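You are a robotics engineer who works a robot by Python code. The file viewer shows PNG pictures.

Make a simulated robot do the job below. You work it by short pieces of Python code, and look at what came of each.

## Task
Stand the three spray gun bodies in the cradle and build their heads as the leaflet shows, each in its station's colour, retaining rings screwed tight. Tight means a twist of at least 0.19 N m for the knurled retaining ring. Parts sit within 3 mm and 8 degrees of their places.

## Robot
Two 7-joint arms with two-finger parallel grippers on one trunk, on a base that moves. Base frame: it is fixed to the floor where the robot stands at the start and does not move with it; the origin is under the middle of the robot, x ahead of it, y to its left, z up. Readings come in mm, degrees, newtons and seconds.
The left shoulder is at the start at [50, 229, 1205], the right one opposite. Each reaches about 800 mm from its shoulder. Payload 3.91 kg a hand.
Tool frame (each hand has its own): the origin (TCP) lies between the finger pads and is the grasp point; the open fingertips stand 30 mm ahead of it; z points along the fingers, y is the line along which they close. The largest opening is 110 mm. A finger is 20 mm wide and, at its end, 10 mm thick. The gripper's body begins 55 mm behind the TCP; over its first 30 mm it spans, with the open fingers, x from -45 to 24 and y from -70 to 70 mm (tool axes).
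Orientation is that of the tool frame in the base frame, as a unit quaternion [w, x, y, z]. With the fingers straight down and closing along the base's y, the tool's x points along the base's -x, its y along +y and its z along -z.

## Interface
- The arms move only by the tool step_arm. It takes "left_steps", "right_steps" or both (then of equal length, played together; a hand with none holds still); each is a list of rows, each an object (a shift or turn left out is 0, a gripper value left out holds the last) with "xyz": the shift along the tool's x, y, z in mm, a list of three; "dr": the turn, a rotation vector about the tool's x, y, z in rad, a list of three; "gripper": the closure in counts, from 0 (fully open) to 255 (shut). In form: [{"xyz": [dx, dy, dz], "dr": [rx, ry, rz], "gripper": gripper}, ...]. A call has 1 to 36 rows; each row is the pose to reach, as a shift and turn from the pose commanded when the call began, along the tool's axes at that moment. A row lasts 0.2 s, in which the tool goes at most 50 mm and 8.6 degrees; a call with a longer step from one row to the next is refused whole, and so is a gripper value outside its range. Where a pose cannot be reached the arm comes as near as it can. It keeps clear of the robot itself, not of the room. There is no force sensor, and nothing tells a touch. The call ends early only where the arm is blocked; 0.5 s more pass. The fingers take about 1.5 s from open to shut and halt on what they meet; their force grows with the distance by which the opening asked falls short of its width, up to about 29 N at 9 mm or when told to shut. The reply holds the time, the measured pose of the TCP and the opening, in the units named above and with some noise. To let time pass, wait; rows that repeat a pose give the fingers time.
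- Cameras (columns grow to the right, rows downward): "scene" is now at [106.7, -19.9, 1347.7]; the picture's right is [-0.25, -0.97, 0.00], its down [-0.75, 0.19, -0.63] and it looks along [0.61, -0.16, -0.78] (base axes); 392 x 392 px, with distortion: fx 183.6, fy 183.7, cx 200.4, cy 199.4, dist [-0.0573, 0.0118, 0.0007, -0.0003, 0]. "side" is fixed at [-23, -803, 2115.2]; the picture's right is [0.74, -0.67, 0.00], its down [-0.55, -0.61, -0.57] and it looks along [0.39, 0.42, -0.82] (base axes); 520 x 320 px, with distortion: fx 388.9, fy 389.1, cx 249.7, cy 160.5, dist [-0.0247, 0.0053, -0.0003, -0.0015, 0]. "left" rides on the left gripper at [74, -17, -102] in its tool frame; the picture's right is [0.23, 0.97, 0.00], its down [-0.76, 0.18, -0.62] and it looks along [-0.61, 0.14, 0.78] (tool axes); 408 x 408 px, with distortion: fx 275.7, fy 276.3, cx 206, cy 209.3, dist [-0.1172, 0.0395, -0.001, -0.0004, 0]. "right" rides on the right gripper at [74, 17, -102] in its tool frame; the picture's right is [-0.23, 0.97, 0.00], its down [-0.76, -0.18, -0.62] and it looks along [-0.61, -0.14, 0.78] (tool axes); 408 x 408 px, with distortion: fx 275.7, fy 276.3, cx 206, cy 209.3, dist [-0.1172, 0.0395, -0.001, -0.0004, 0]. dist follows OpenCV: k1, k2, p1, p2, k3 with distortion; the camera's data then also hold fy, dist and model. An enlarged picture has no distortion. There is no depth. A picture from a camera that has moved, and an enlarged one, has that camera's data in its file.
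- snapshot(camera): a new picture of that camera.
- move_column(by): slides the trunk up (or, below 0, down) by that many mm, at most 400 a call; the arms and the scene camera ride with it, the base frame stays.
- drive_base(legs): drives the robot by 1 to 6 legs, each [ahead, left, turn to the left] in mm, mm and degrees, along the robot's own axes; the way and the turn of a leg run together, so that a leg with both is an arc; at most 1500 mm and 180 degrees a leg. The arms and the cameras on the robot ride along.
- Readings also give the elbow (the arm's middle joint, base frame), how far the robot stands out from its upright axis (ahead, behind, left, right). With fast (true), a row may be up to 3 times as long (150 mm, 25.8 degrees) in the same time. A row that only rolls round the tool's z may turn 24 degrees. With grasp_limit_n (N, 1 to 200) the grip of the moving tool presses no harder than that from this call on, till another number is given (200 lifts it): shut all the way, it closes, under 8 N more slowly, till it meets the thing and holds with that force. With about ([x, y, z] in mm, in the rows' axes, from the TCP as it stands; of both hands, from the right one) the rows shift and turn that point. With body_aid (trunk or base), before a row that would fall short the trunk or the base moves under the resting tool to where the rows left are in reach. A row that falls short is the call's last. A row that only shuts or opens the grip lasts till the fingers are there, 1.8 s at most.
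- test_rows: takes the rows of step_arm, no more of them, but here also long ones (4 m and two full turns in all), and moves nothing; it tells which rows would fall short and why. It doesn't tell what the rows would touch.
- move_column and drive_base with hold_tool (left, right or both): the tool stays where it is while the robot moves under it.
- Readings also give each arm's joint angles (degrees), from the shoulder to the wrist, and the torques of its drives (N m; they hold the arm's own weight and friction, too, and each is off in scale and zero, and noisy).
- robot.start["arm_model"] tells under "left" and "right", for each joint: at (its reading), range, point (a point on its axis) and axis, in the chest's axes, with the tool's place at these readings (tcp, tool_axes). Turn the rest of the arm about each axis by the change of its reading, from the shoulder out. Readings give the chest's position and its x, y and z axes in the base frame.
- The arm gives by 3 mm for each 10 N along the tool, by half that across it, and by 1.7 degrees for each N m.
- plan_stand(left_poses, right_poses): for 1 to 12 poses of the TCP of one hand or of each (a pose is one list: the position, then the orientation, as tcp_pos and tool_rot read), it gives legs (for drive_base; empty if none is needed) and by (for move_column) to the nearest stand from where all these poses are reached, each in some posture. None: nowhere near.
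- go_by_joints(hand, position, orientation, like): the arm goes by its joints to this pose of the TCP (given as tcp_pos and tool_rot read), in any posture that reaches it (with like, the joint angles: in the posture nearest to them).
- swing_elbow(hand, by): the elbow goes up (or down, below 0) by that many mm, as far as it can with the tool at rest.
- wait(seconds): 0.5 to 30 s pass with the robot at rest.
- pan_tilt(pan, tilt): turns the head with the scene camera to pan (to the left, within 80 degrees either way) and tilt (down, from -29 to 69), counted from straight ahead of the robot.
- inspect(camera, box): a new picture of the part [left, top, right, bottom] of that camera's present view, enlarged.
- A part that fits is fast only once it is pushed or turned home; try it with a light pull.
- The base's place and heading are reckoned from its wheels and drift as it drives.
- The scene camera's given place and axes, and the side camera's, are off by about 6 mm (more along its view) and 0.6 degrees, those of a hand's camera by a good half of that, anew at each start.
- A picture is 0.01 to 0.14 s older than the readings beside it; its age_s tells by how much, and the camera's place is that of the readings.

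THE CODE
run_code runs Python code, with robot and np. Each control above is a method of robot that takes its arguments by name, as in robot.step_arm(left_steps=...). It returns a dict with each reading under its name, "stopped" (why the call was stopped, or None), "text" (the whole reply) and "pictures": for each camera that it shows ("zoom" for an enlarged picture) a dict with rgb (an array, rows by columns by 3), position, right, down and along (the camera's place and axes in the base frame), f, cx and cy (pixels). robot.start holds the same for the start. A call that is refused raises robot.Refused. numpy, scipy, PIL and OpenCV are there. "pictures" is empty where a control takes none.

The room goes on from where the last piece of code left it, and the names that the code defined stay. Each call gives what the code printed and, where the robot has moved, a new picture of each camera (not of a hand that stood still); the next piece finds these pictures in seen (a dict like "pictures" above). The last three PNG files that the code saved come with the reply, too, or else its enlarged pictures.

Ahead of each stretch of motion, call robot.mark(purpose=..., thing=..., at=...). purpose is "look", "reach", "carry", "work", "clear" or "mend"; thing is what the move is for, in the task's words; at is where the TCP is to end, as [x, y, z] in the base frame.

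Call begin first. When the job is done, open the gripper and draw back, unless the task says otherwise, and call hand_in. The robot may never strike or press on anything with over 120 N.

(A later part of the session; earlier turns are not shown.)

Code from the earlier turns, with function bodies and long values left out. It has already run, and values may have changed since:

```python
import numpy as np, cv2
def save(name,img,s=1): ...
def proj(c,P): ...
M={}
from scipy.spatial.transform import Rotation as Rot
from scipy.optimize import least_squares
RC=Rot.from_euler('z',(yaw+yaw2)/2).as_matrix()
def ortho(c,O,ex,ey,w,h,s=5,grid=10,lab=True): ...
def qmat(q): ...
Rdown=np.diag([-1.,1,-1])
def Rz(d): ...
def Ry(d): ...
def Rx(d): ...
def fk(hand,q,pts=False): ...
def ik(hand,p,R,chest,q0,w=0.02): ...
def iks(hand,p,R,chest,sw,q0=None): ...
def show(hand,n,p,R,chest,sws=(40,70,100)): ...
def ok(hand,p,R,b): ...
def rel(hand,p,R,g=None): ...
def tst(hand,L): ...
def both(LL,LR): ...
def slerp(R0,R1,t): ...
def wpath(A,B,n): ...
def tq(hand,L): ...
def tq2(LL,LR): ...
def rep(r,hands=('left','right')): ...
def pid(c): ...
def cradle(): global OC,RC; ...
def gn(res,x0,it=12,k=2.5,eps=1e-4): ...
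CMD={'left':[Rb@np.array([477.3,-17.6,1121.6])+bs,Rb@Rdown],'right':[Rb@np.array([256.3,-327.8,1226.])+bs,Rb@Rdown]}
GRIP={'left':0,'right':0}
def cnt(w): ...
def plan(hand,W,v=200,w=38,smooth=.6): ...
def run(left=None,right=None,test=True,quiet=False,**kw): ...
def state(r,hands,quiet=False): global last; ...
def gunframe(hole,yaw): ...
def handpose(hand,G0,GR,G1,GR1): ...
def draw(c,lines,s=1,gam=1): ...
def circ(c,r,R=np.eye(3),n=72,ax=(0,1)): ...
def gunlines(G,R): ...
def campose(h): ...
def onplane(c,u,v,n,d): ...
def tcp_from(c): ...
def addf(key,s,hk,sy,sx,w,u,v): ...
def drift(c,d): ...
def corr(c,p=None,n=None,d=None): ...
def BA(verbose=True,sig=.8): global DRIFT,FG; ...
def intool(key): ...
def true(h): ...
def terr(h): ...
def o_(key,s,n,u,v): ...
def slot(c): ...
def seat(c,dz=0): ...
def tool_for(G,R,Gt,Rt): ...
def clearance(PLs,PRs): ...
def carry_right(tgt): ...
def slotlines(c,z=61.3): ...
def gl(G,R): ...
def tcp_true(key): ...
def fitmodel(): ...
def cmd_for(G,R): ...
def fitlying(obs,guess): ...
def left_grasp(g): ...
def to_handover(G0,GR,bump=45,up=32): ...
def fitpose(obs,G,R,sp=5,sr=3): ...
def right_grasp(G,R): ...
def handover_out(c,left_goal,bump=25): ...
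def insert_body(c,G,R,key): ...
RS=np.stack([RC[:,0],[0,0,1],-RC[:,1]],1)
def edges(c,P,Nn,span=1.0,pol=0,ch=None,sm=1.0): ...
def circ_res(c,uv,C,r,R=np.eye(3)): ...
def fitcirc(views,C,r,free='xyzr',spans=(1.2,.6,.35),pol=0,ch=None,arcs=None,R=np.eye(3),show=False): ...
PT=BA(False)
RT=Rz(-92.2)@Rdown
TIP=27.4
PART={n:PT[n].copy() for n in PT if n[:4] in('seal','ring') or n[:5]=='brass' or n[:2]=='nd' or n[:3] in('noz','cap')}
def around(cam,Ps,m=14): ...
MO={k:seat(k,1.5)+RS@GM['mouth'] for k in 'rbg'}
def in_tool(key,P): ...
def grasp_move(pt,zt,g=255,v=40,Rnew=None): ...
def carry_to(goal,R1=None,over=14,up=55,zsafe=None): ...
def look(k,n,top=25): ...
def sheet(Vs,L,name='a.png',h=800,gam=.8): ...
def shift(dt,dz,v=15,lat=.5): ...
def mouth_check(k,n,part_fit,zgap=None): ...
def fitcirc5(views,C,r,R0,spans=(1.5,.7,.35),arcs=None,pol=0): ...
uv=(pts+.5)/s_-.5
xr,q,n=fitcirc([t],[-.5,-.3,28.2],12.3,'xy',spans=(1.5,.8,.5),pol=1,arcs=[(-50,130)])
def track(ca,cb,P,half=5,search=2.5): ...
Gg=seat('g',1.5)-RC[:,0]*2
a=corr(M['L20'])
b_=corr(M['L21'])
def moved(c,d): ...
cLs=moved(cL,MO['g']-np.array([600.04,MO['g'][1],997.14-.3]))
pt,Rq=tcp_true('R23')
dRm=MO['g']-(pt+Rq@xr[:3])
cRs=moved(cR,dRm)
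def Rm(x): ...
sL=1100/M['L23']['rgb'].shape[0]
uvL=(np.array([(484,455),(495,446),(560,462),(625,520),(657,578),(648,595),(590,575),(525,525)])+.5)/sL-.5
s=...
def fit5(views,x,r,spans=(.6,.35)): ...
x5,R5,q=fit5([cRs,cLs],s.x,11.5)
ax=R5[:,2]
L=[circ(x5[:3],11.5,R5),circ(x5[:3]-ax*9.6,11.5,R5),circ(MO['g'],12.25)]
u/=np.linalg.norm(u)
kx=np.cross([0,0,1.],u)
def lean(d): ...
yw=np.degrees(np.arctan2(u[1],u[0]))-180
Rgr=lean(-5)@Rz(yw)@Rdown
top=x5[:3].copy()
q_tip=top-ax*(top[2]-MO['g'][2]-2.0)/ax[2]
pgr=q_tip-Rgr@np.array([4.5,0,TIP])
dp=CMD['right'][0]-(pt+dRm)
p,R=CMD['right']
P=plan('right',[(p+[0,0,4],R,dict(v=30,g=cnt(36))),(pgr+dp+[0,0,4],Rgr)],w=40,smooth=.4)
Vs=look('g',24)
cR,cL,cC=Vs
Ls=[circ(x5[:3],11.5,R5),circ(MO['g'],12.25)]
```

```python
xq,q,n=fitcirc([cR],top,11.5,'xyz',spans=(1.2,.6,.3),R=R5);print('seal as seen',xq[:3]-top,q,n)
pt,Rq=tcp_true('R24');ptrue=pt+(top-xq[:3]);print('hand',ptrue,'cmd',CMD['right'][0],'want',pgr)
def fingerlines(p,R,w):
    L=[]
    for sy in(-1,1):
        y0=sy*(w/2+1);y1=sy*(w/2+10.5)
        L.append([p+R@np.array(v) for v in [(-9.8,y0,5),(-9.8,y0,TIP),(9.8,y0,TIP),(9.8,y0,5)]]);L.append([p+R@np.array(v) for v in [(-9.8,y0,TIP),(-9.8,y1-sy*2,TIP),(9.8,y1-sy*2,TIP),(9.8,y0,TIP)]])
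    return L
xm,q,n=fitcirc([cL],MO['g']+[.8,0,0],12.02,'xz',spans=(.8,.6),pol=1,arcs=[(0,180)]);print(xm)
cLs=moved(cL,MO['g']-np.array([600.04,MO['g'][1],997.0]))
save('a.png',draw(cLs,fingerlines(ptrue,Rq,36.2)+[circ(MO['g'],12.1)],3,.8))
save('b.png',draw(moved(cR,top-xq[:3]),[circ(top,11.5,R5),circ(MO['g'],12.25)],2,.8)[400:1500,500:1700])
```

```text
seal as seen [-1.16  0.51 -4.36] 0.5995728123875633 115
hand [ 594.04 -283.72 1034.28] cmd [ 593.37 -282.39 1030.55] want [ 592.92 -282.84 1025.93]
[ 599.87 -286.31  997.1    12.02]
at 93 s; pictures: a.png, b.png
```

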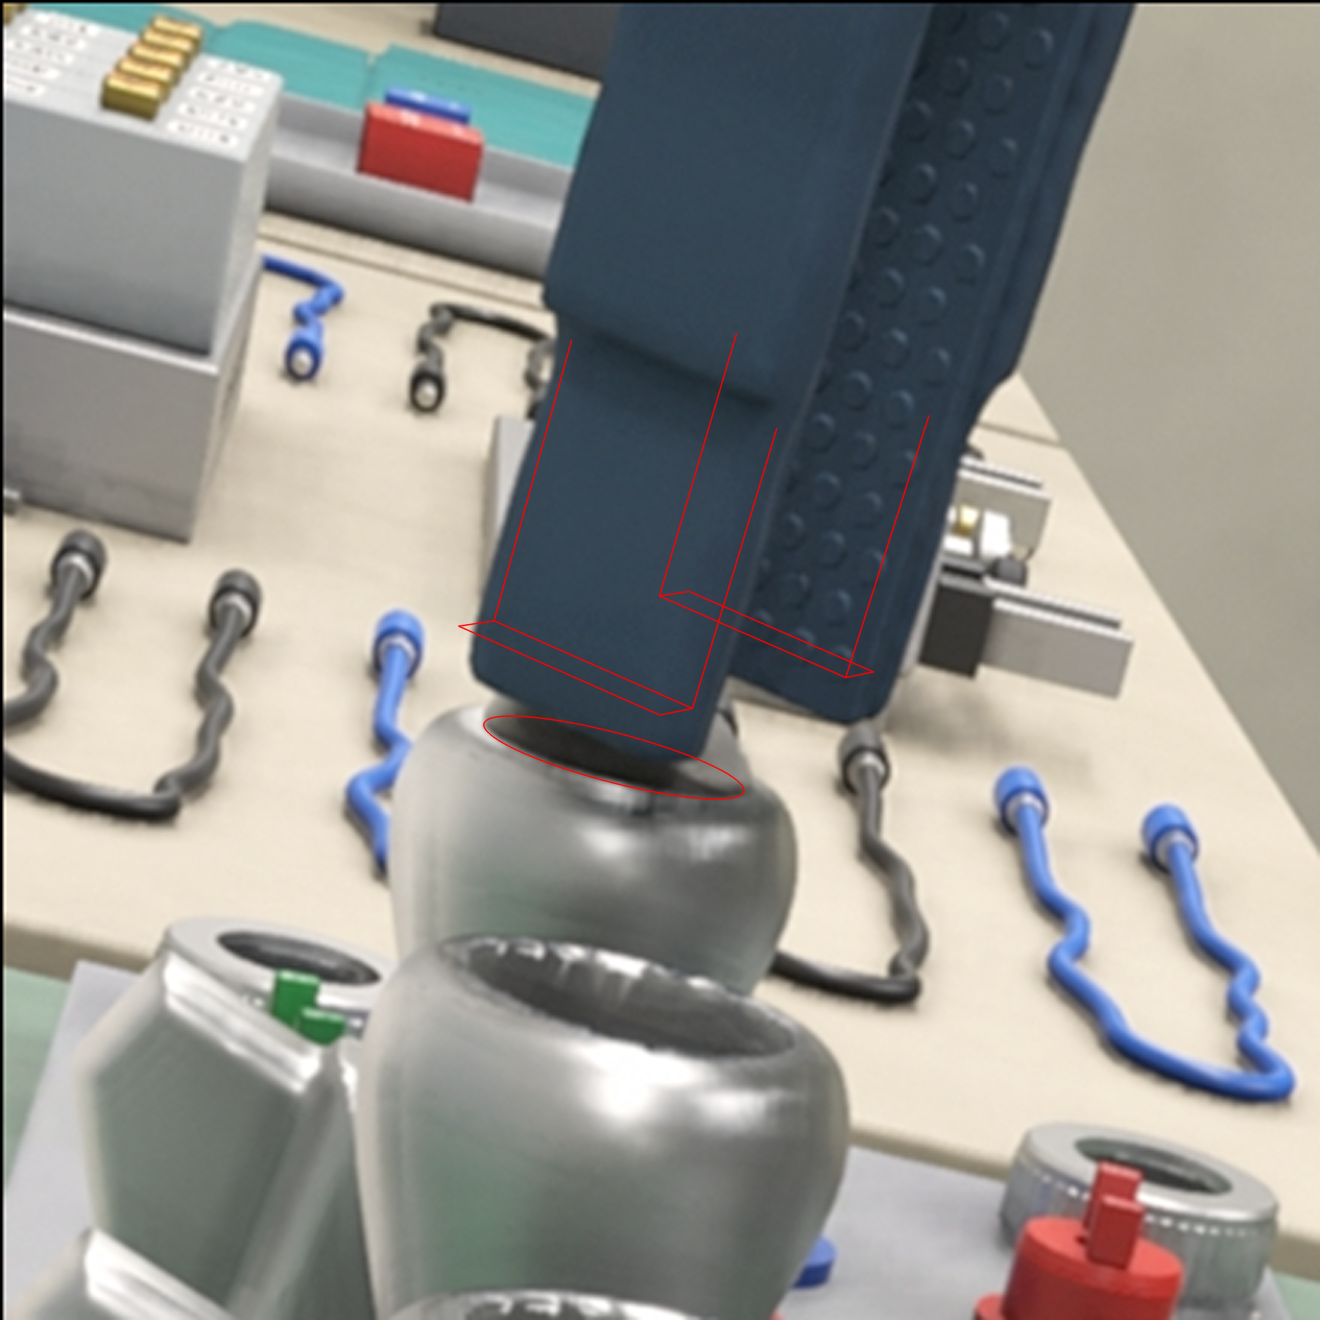

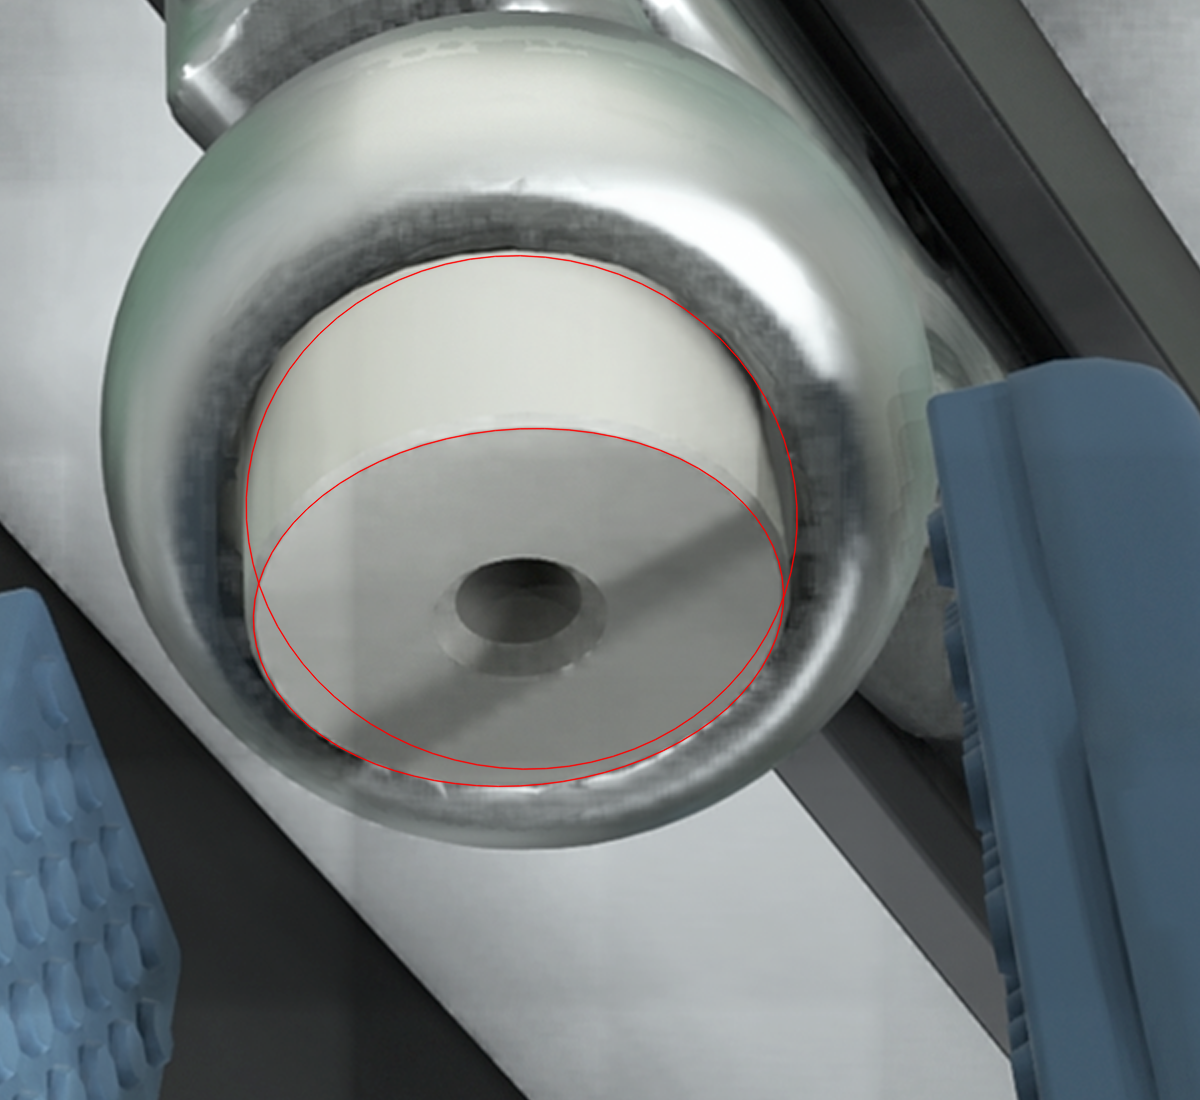

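```python
xq,q,n=fitcirc([cR],top+ax*.5+[0,0,-.2],11.05,'xy',spans=(1.0,.5,.3),R=R5);off=top+ax*.5-xq[:3];ptrue=pt+off;print(off,ptrue,q)
dp=CMD['right'][0]-ptrue
P=plan('right',[(pgr+dp,CMD['right'][1],dict(v=15))],smooth=.3)
r=run(right=P+[(P[-1][0],P[-1][1],255)]);terr('right')
Vs=look('g',25);cR,cL,cC=Vs
cLs=moved(cL,MO['g']-np.array([600.04,MO['g'][1],997.0]))
sheet([cR,cLs],([],fingerlines(pgr,Rq,22)+[circ(MO['g'],12.1)]),'a.png',900)
```

```text
[-0.58  1.13  0.2 ] [ 592.3  -282.08 1030.12] 0.5923543576617032
t 94.0 right cmd [ 593.99 -283.14 1026.37] err [-1.09  0.24  0.23] [-0.2  -0.25  0.06] w 20.6 q [ 93  45 -91 119 -93  91  99] elb [471.2, -555.4, 1214.2] tq [10.64, 0.95, 5.54, -0.3, -0.08, -0.05, 0.0] chest z 1204.7
right cam err [-2.62  0.05 -0.42] [-0.15 -0.21  0.12]
at 94 s; pictures: scene, right, side, a.png
```

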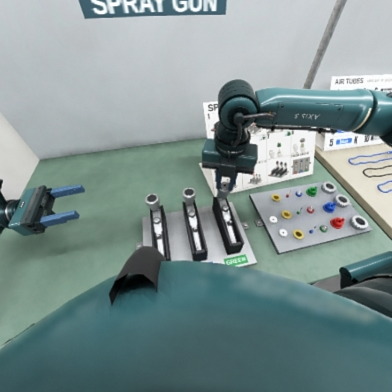

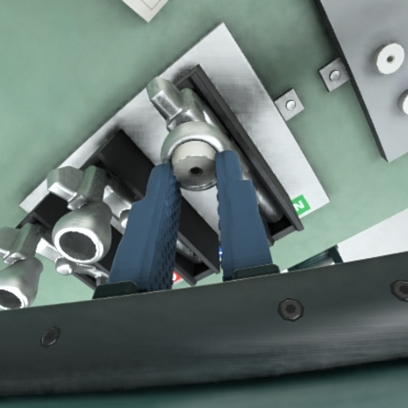

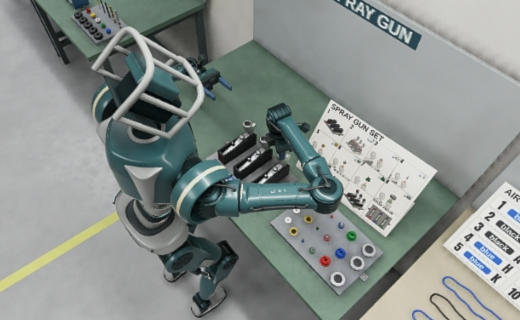

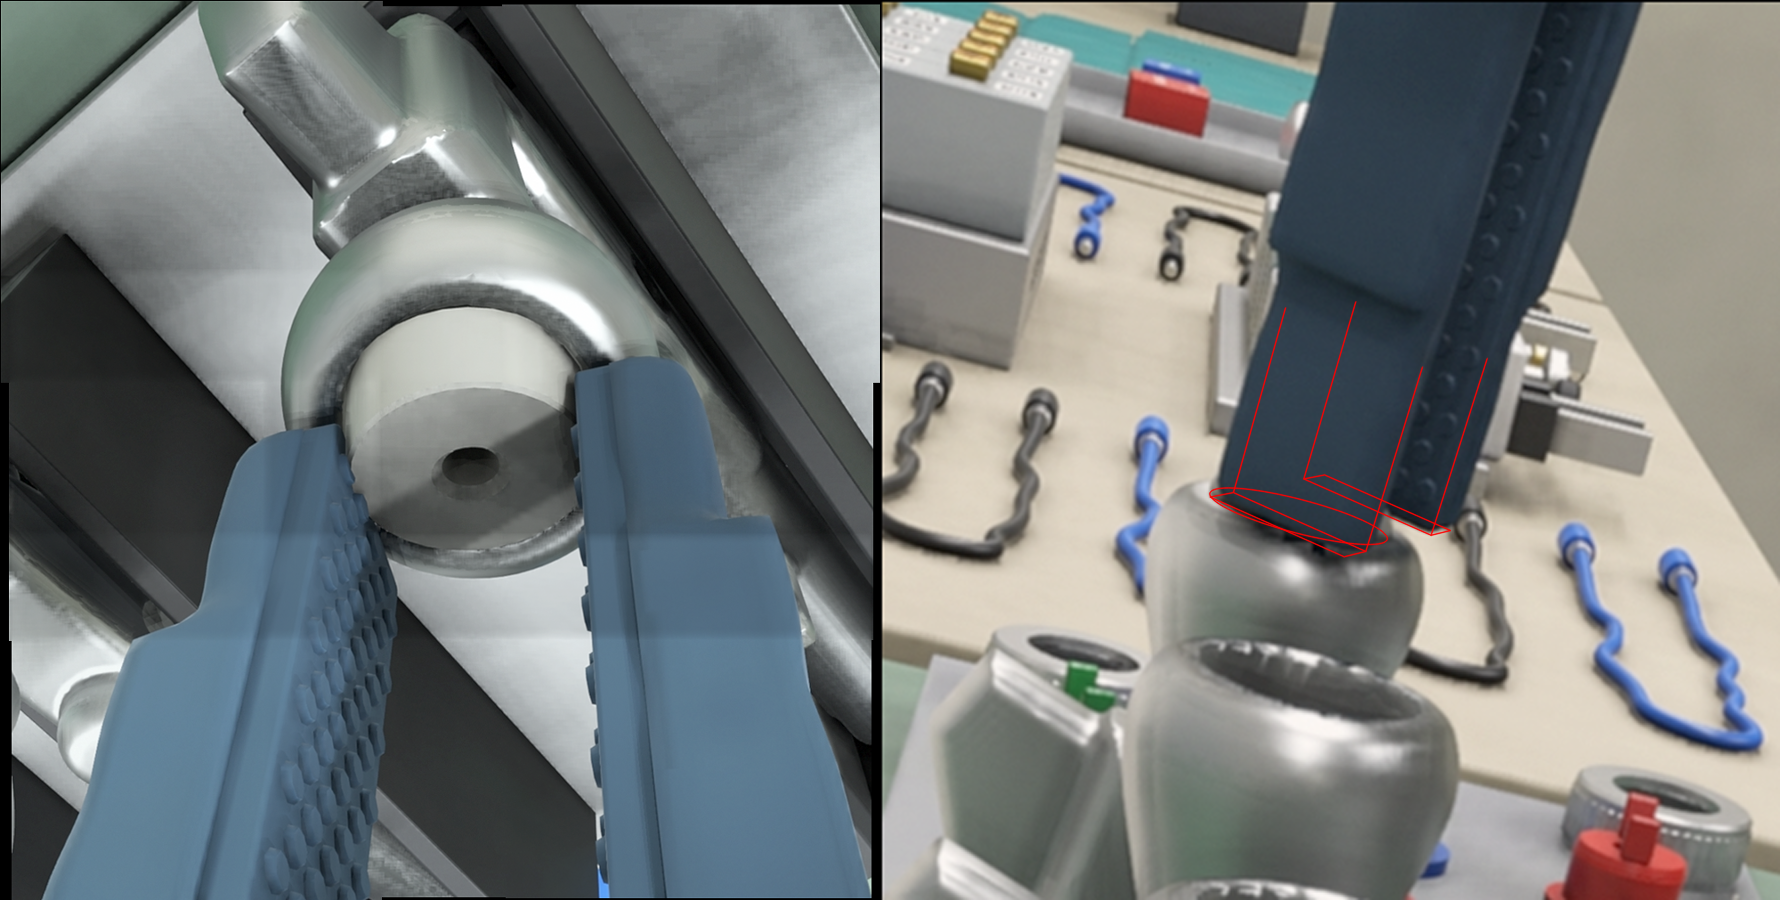

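```python
Vs=look('g',26)
L=[circ(top,11.5,R5),circ(top-9.7*ax,11.5,R5),circ(MO['g'],12.25)]
sheet(Vs[:2],[],'a.png',h=700)
sheet(Vs[:2],L,'b.png',h=700)
print(top,ax,u,kx,pgr)
terr('right')
```

```text
[ 597.63 -285.15 1002.69] [-0.36  0.18  0.91] [ 0.9  -0.44  0.  ] [ 0.44  0.9  -0.  ] [ 592.92 -282.84 1025.93]
right cam err [-2.62  0.05 -0.42] [-0.15 -0.21  0.12]
at 94 s; pictures: a.png, b.png
```

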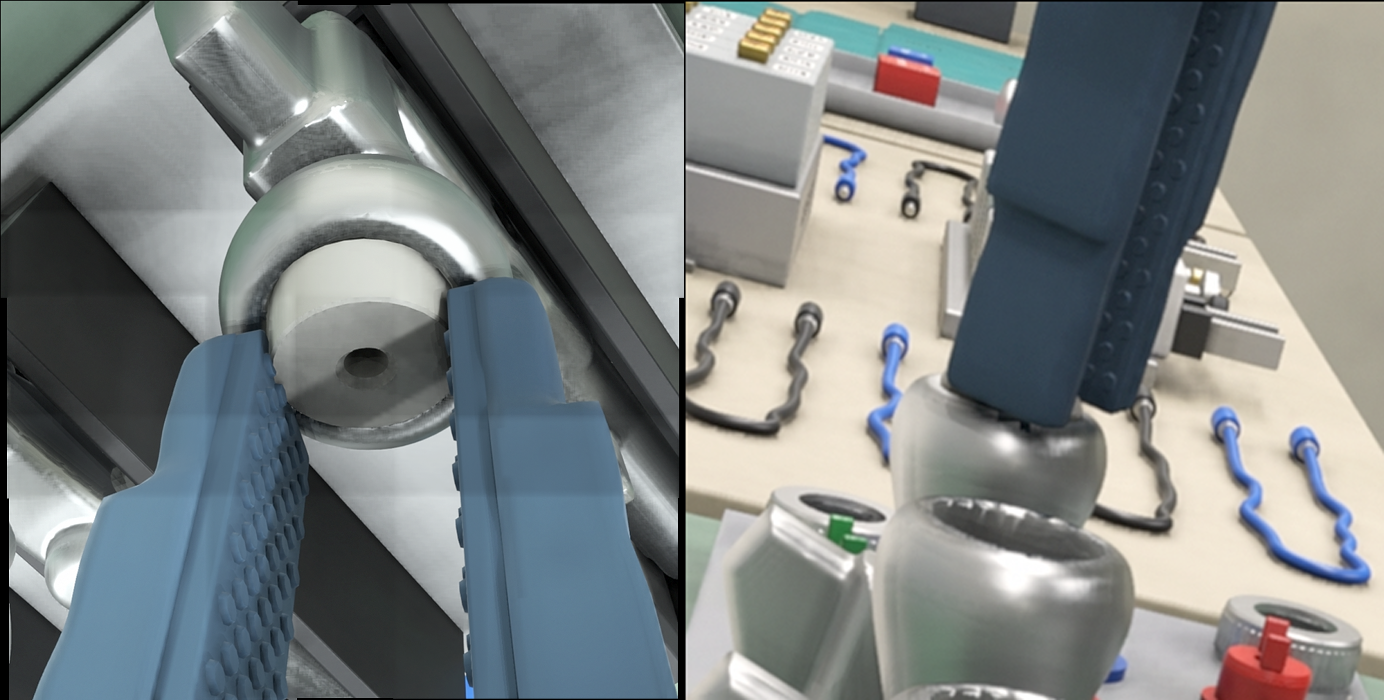

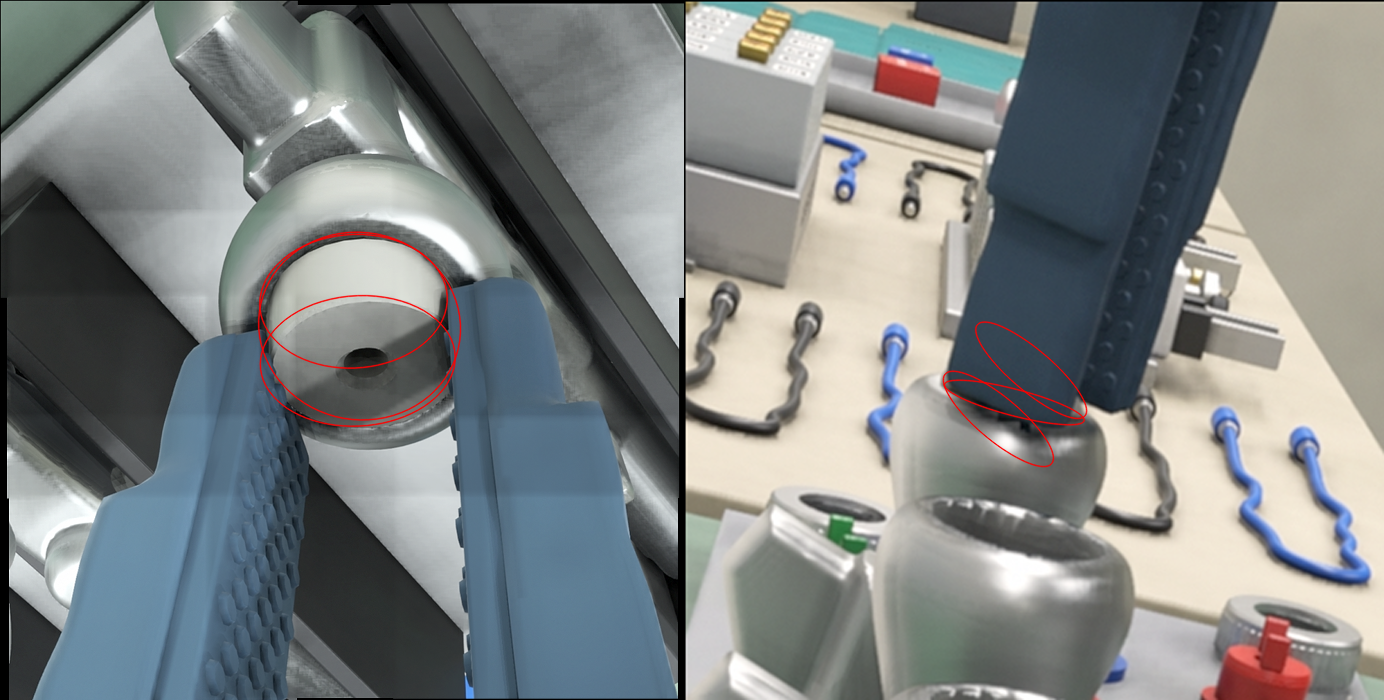

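```python
B0=top-9.7*ax;th0=np.degrees(np.arccos(ax[2]));off=CMD['right'][0]-pgr
perp=(B0-MO['g'])@kx;print(th0,perp,(B0-MO['g'])@u,B0[2]-MO['g'][2])
def sealpose(th,s,z):
    Q=lean(th0-th);B=MO['g']+s*u+perp*kx+[0,0,z]
    return B+Q@(pgr-B0)+off,Q@Rgr
W=[sealpose(18,.8,-1.8)+(dict(v=20,w=14),),sealpose(12,-.3,-.8)+(dict(v=20,w=14),),sealpose(6,-.3,-1.7)+(dict(v=20,w=14),),sealpose(0.5,-.1,-2.9)+(dict(v=20,w=14),)]
for w_ in W:
    p,R=w_[:2];p=p-off
    print(p,[round((p+R@np.array([sx*9.5,sy*12,TIP]))[2]-MO['g'][2],2) for sx in(-1,1) for sy in(-1,1)])
robot.mark(purpose='mend',thing='white seal of the green station',at=list(map(float,W[-1][0])))
run(right=plan('right',W,smooth=.3));terr('right')
Vs=look('g',27)
Bn=MO['g']-.1*u+perp*kx+[0,0,-2.9]
L=[circ(Bn+[0,0,9.7],11.5),circ(MO['g'],12.25)]
sheet(Vs[:2],[],'a.png',h=700)
sheet(Vs[:2],L,'b.png',h=700)
```

```text
23.902351652694392 0.3515429360863981 1.9999884931919372 -3.2086180394778694
[ 594.85 -283.78 1028.11] [np.float64(3.84), np.float64(3.84), np.float64(3.54), np.float64(3.54)]
[ 596.98 -284.83 1029.54] [np.float64(6.46), np.float64(6.46), np.float64(4.17), np.float64(4.17)]
[ 600.11 -286.36 1028.71] [np.float64(7.09), np.float64(7.09), np.float64(2.85), np.float64(2.85)]
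[ 603.16 -287.86 1027.25] [np.float64(7.22), np.float64(7.22), np.float64(1.22), np.float64(1.22)]
t 96.5 right cmd [ 604.23 -288.16 1027.68] err [0.57 0.26 0.52] [-0.37 -0.13  0.16] w 20.5 q [ 90  44 -89 101 -72  94  83] elb [473.7, -554.2, 1203.1] tq [11.87, 0.57, 5.63, -0.05, 0.26, -0.02, 0.08] chest z 1203.3
right cam err [-0.8  -0.81 -0.25] [-0.22 -0.21  0.14]
at 96 s; pictures: scene, right, side, a.png, b.png
```

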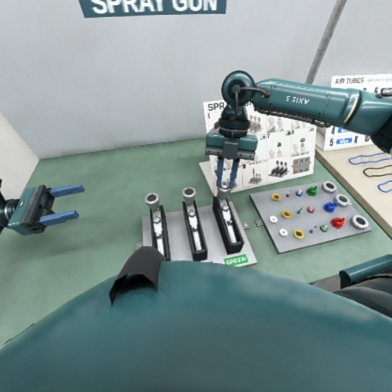

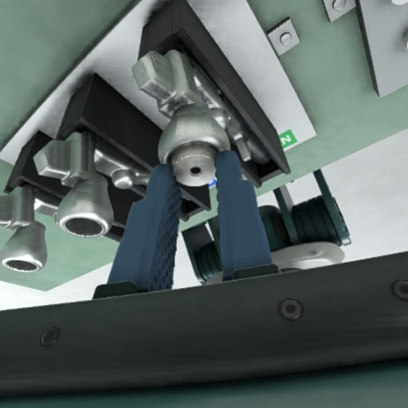

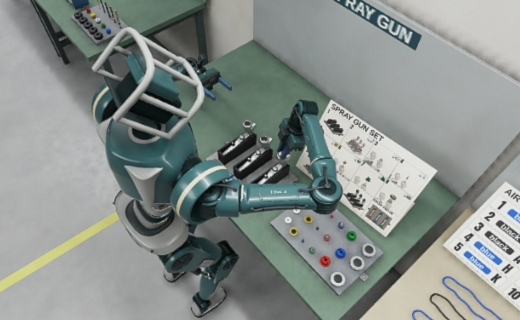

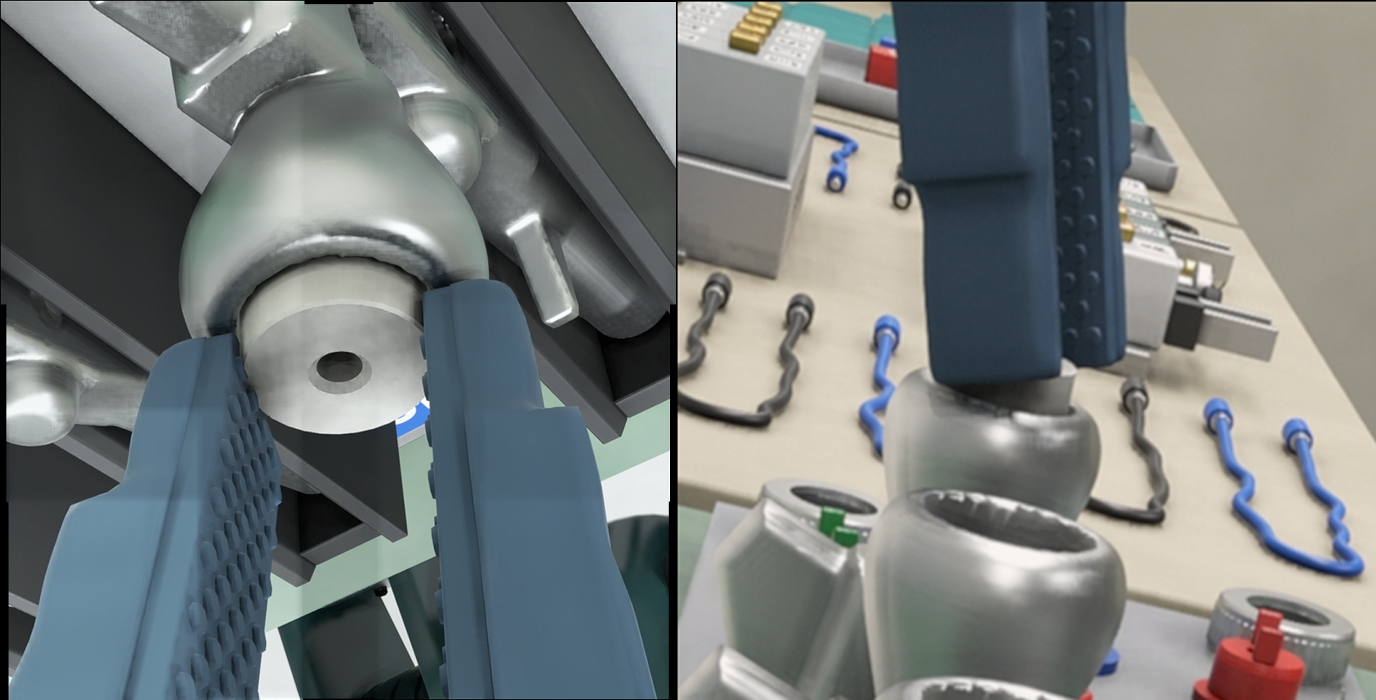

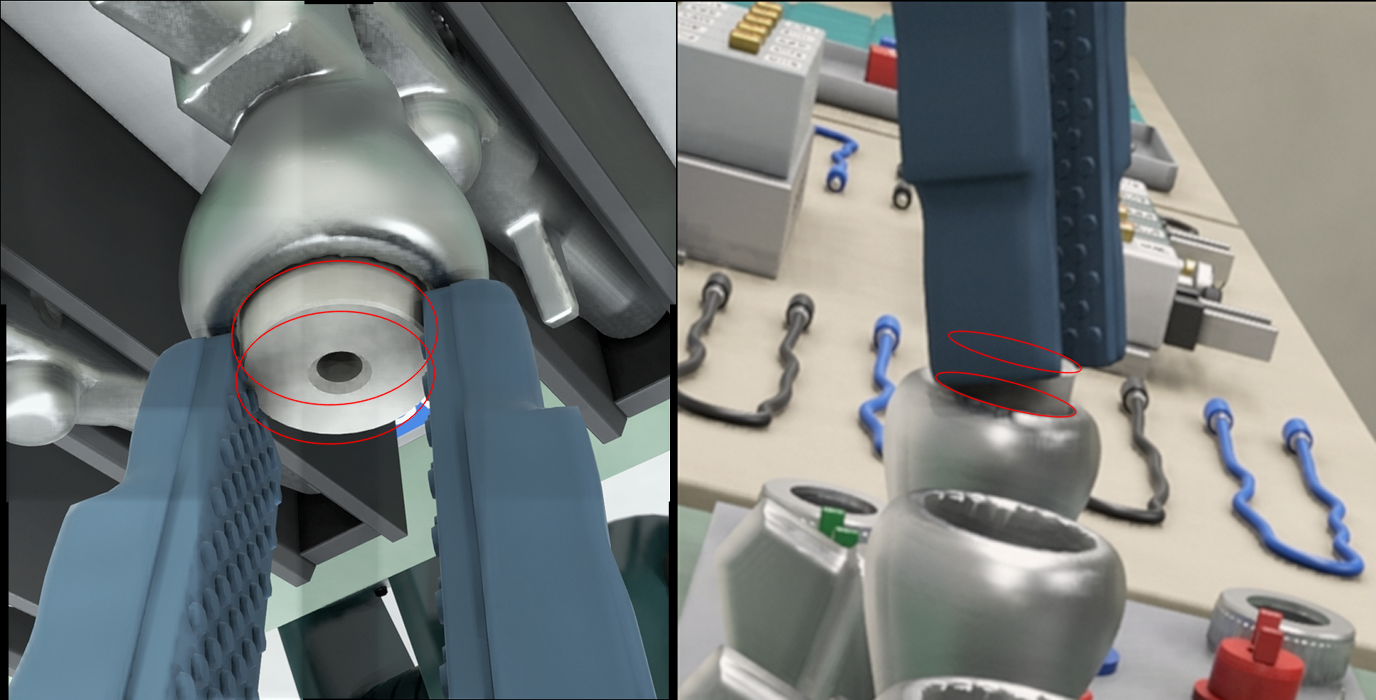

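```python
for r_,dz in((11.05,10.2),):
    x,R_,q=fit5(Vs[:1],np.r_[Bn+[1,0,dz],0,0],r_,spans=(1.2,.6,.35));print(x,q,R_[:,2],x[:3]-MO['g'])
# in the hand, now and before the turn
a=intool('R26');b_=intool('R27')
pt0=Rgr.T@(top-pgr);Rt0=Rgr.T@R5
for c in(a,b_):
    print(fitcirc([c],pt0-Rt0[:,2]*0,11.05,'xyz',R=Rt0,spans=(1.,.6,.35)))
c1=ortho(a,pt0,Rt0[:,0],Rt0[:,1],40,40,16);c2=ortho(b_,pt0,Rt0[:,0],Rt0[:,1],40,40,16)
save('b.png',np.hstack([c1,c2]) if isinstance(c1,np.ndarray) else np.hstack([c1['rgb'],c2['rgb']]))
```

```text
[ 600.09 -287.31 1003.84    0.07    0.1 ] 0.30586646185706035 [ 0. -0.  1.] [ 0.89 -1.    6.81]
(array([ 4.59,  0.26, 22.08, 11.05]), np.float64(0.8719633016934794), 102)
(array([ 4.62,  0.19, 22.07, 11.05]), np.float64(0.5489567274330779), 100)
Traceback (most recent call last):
  File "code87", line 8, in <module>
    c1=ortho(a,pt0,Rt0[:,0],Rt0[:,1],40,40,16);c2=ortho(b_,pt0,Rt0[:,0],Rt0[:,1],40,40,16)
  File "code8", line 11, in ortho
    a=np.arange(w[0],w[1],1/s);b=np.arange(h[1],h[0],-1/s)
                ~^^^
TypeError: 'int' object is not subscriptable
at 96 s; pictures: none, as the robot has not moved
```

```python
p,R=CMD['right']
robot.mark(purpose='clear',thing='white seal of the green station',at=list(map(float,p)))
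run(right=[(p,R,cnt(32))])
Vs=look('g',28)
L=[circ(MO['g']+[0,0,-14.5],11.5),circ(MO['g'],12.25)]
sheet(Vs,[],'a.png',h=600)
```

```text
t 97.0 right cmd [ 604.23 -288.16 1027.68] err [0.67 0.36 0.52] [-0.37 -0.13  0.16] w 31.6 q [ 90  44 -89 101 -72  94  83] elb [475.5, -553.4, 1203.4] tq [11.6, 0.94, 5.65, -0.25, 0.36, 0.03, 0.04] chest z 1203.4
at 97 s; pictures: scene, right, side, a.png
```

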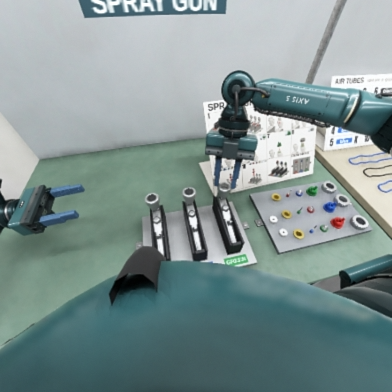

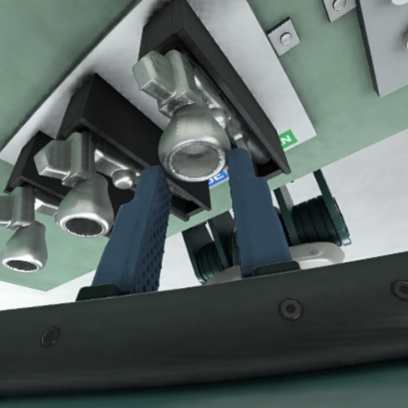

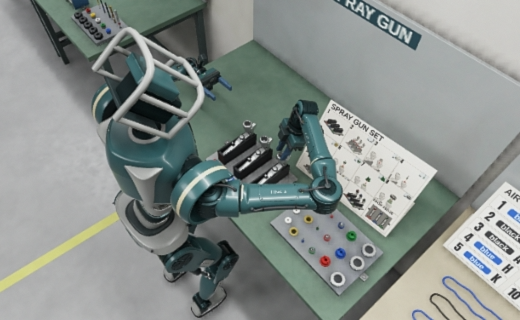

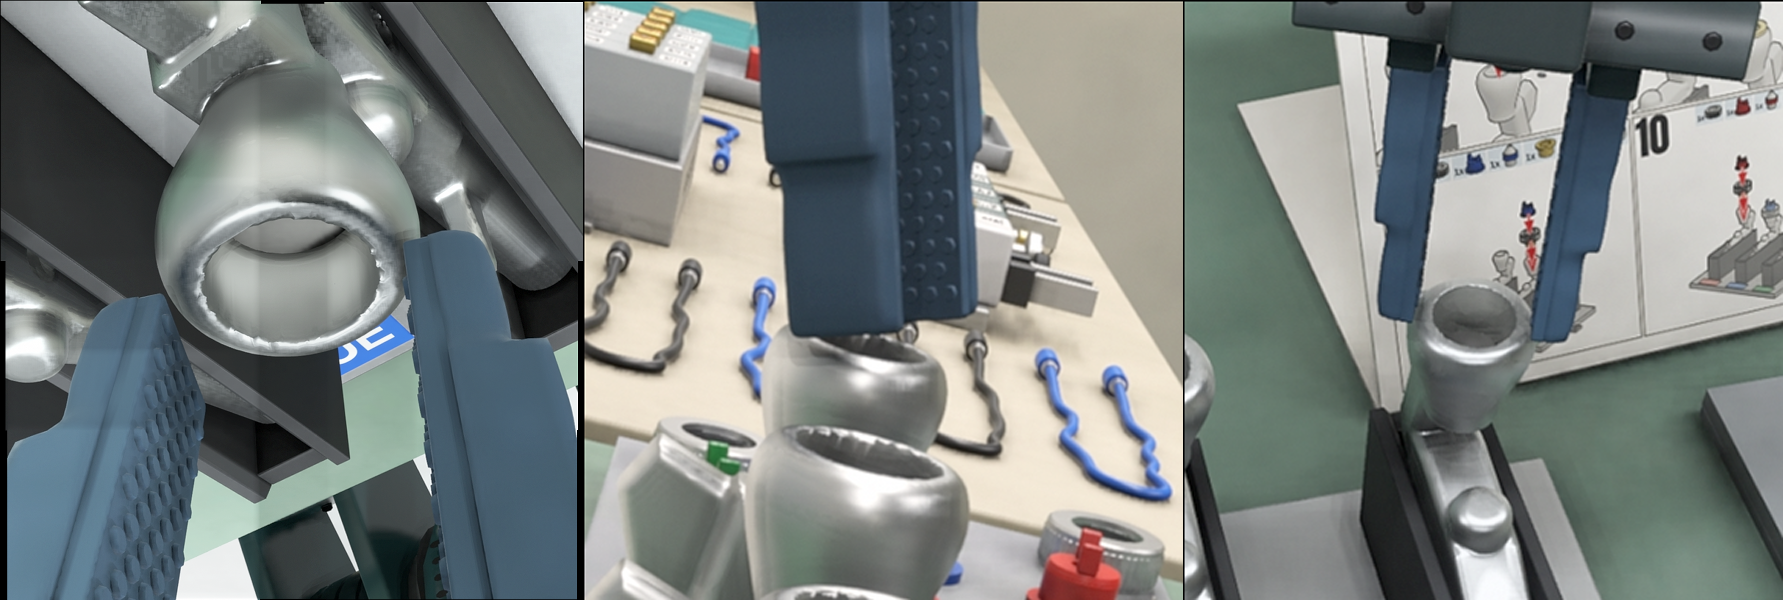

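```python
x,q,n=fitcirc(Vs[:1],MO['g']+[.8,-.8,0],12.3,'xyz',spans=(1.5,.8,.5));print(x,q,n,x[:3]-MO['g'])
c0=x[:3]
L=[circ(c0+[0,0,-dz],11.5) for dz in (14.5,)]+[circ(c0,12.3)]
L2=[circ(MO['g']+[0,0,-dz],11.5) for dz in (14.5,)]+[circ(MO['g'],12.3)]
sheet([Vs[0],Vs[2]],(L,L2),'a.png',h=900)
```

```text
[ 599.43 -287.05  996.81   12.3 ] 1.4787382967060867 115 [ 0.22 -0.73 -0.22]
at 97 s; pictures: a.png
```

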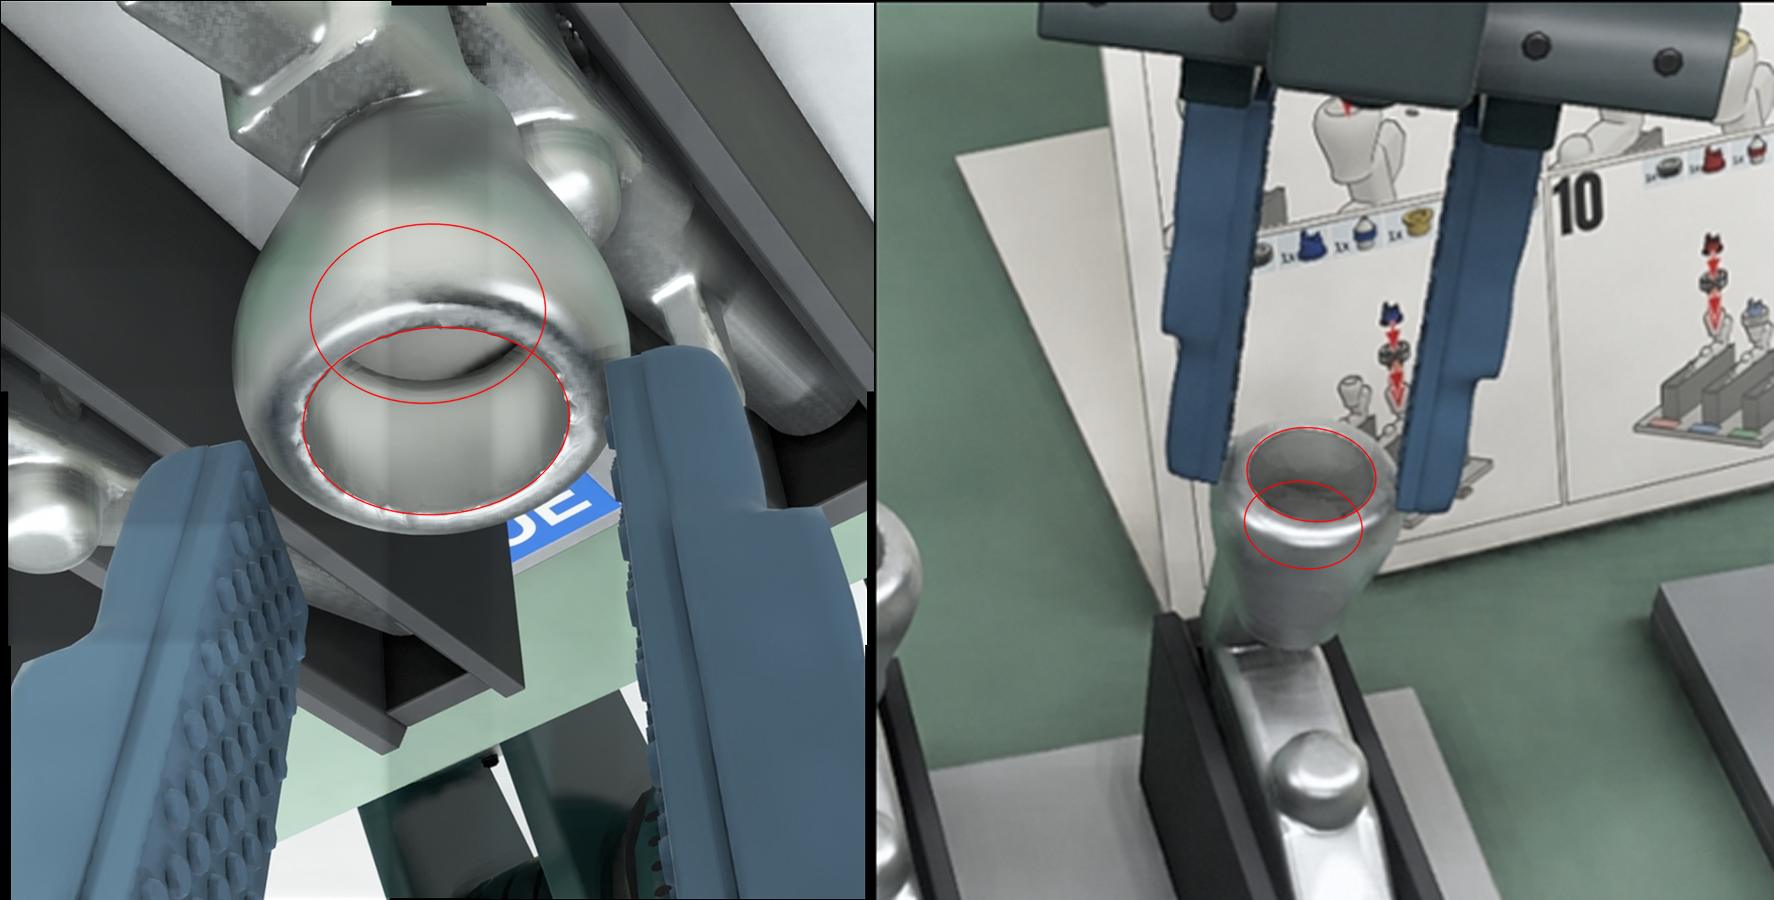

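```python
OFF=np.array([1.,0,.5])
def to_tray(goal,R1,g,up=32,over=45,g0=None):
    p,R=CMD['right'];goal=np.array(goal,float);g0=GRIP['right'] if g0 is None else g0
    a=p+[0,0,up];b=goal+[0,0,over]
    k=a+(b-a)*np.clip((a[1]+345)/(a[1]-b[1]),.2,.8);k[2]=a[2]+8
    f=np.linalg.norm(k-a)/(np.linalg.norm(k-a)+np.linalg.norm(b-k))
    return plan('right',[(a,slerp(R,R1,.04),dict(v=110,g=g0)),(k,slerp(R,R1,f),dict(v=200,w=41,g=g)),(b,R1,dict(v=200,w=41,g=g)),(goal,R1,dict(v=80,g=g))],smooth=.5)
goal=PART['ndG']+[0,0,-14+TIP]+OFF
robot.mark(purpose='reach',thing='green needle',at=list(map(float,goal)))
P=to_tray(goal,RT,cnt(22));print(len(P))
run(right=P);terr('right')
M['R29']=around('right',[PART['ndG']+d for d in([15,15,5],[-15,-15,5],[15,15,-40],[-15,-15,-40],[-15,15,-40],[15,-15,5])],6)
c=corr(M['R29'])
sheet([c,c],([],[[PART['ndG']],[PART['ndG']-[0,0,37]]]+fingerlines(*tcp_true('R29'),last['right_width'])),'a.png',h=900)
```

```text
21
t 101.6 right cmd [ 540.26 -534.83  916.76] err [ 0.04 -0.27  1.24] [-0.41 -0.07  0.09] w 21.3 q [ 72  86 -90 114 -99  75 -59] elb [276.4, -655.4, 1188.0] tq [5.4, 3.63, 5.15, 0.27, 0.05, -0.12, 0.0] chest z 1203.4
right cam err [-0.54 -1.53 -0.74] [-0.2   0.18  0.05]
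at 102 s; pictures: scene, right, side, a.png
```

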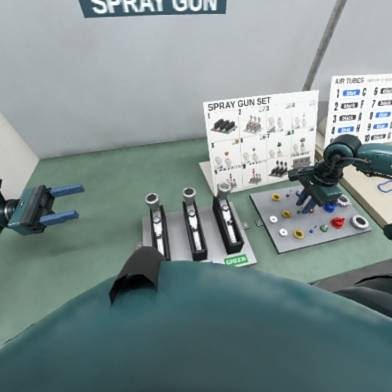

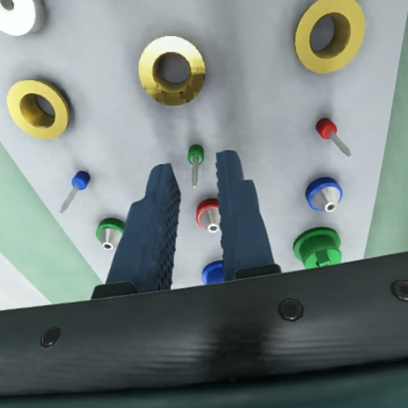

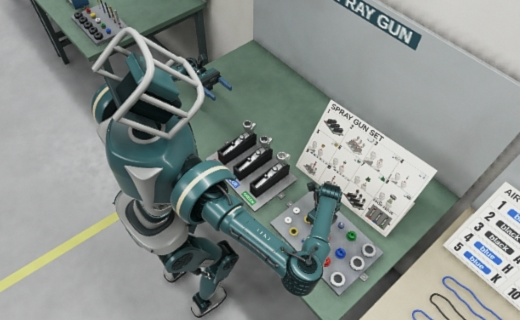

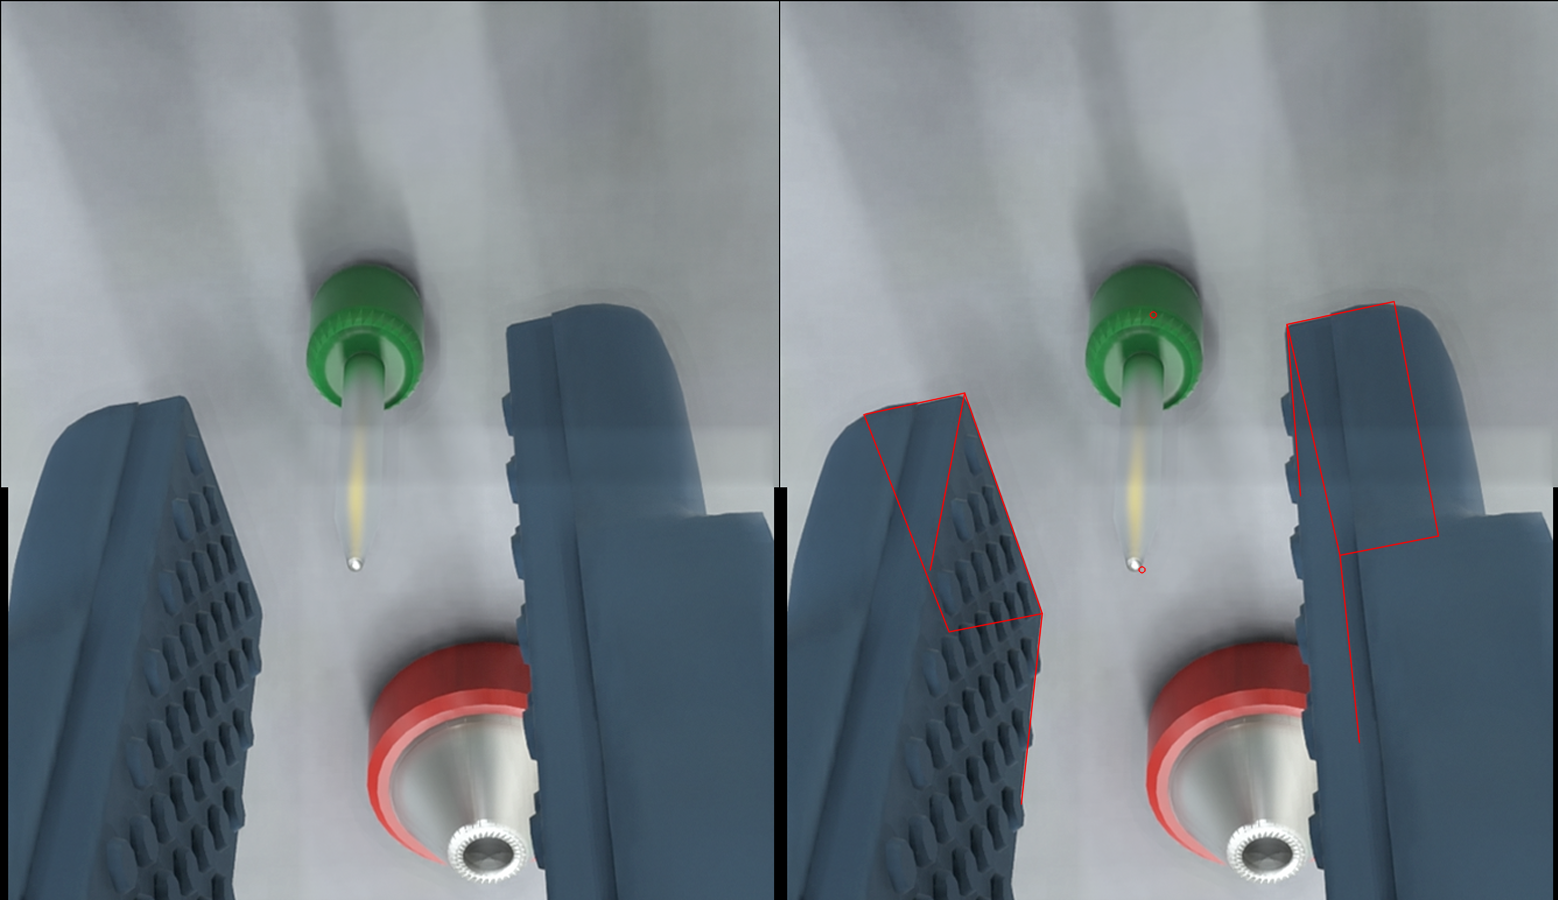

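```python
t=intool('R29');s=900/t['rgb'].shape[0]
def pxs(c,s,u_,v_): return np.array([(u_+.5)/s-.5,(v_+.5)/s-.5])
def onz(c,uv,z):
    d=c['along']+c['right']*(uv[0]-c['cx'])/c['f']+c['down']*(uv[1]-c['cy'])/c['f']
    return c['position']+d*(z-c['position'][2])/d[2]
tip=in_tool('R29',PART['ndG']);print(tip, in_tool('R29',PART['ndG']-[0,0,37]))
for z in(tip[2]-.7,tip[2],tip[2]+.7): print(onz(t,pxs(t,s,356,566),z))
for r_ in (4.3,4.5):
  x,q,n=fitcirc([t],tip+[0,-.5,28],r_,'xyr',arcs=[(110,250)],spans=(1.,.6,.35));print(x,q,n)
x2,q,n=fitcirc([t],tip+[0,-.5,37],4.5,'xyr',arcs=[(-80,80)],spans=(1.,.6,.35));print(x2,q,n)
sheet([t],[circ(x[:3],x[3]),circ(x2[:3],x2[3])],'a.png',h=1300)
```

```text
[ 1.56 -0.47 13.16] [ 1.7  -0.36 50.16]
[ 2.37 -0.7  12.46]
[ 1.92 -0.84 13.16]
[ 1.47 -0.97 13.86]
[ 2.28 -0.8  41.16  4.43] 0.34308713007108704 90
[ 2.27 -0.8  41.16  4.43] 0.3592992647479539 90
[ 1.4  -0.68 50.16  4.95] 0.6498917971269185 109
at 102 s; pictures: a.png
```

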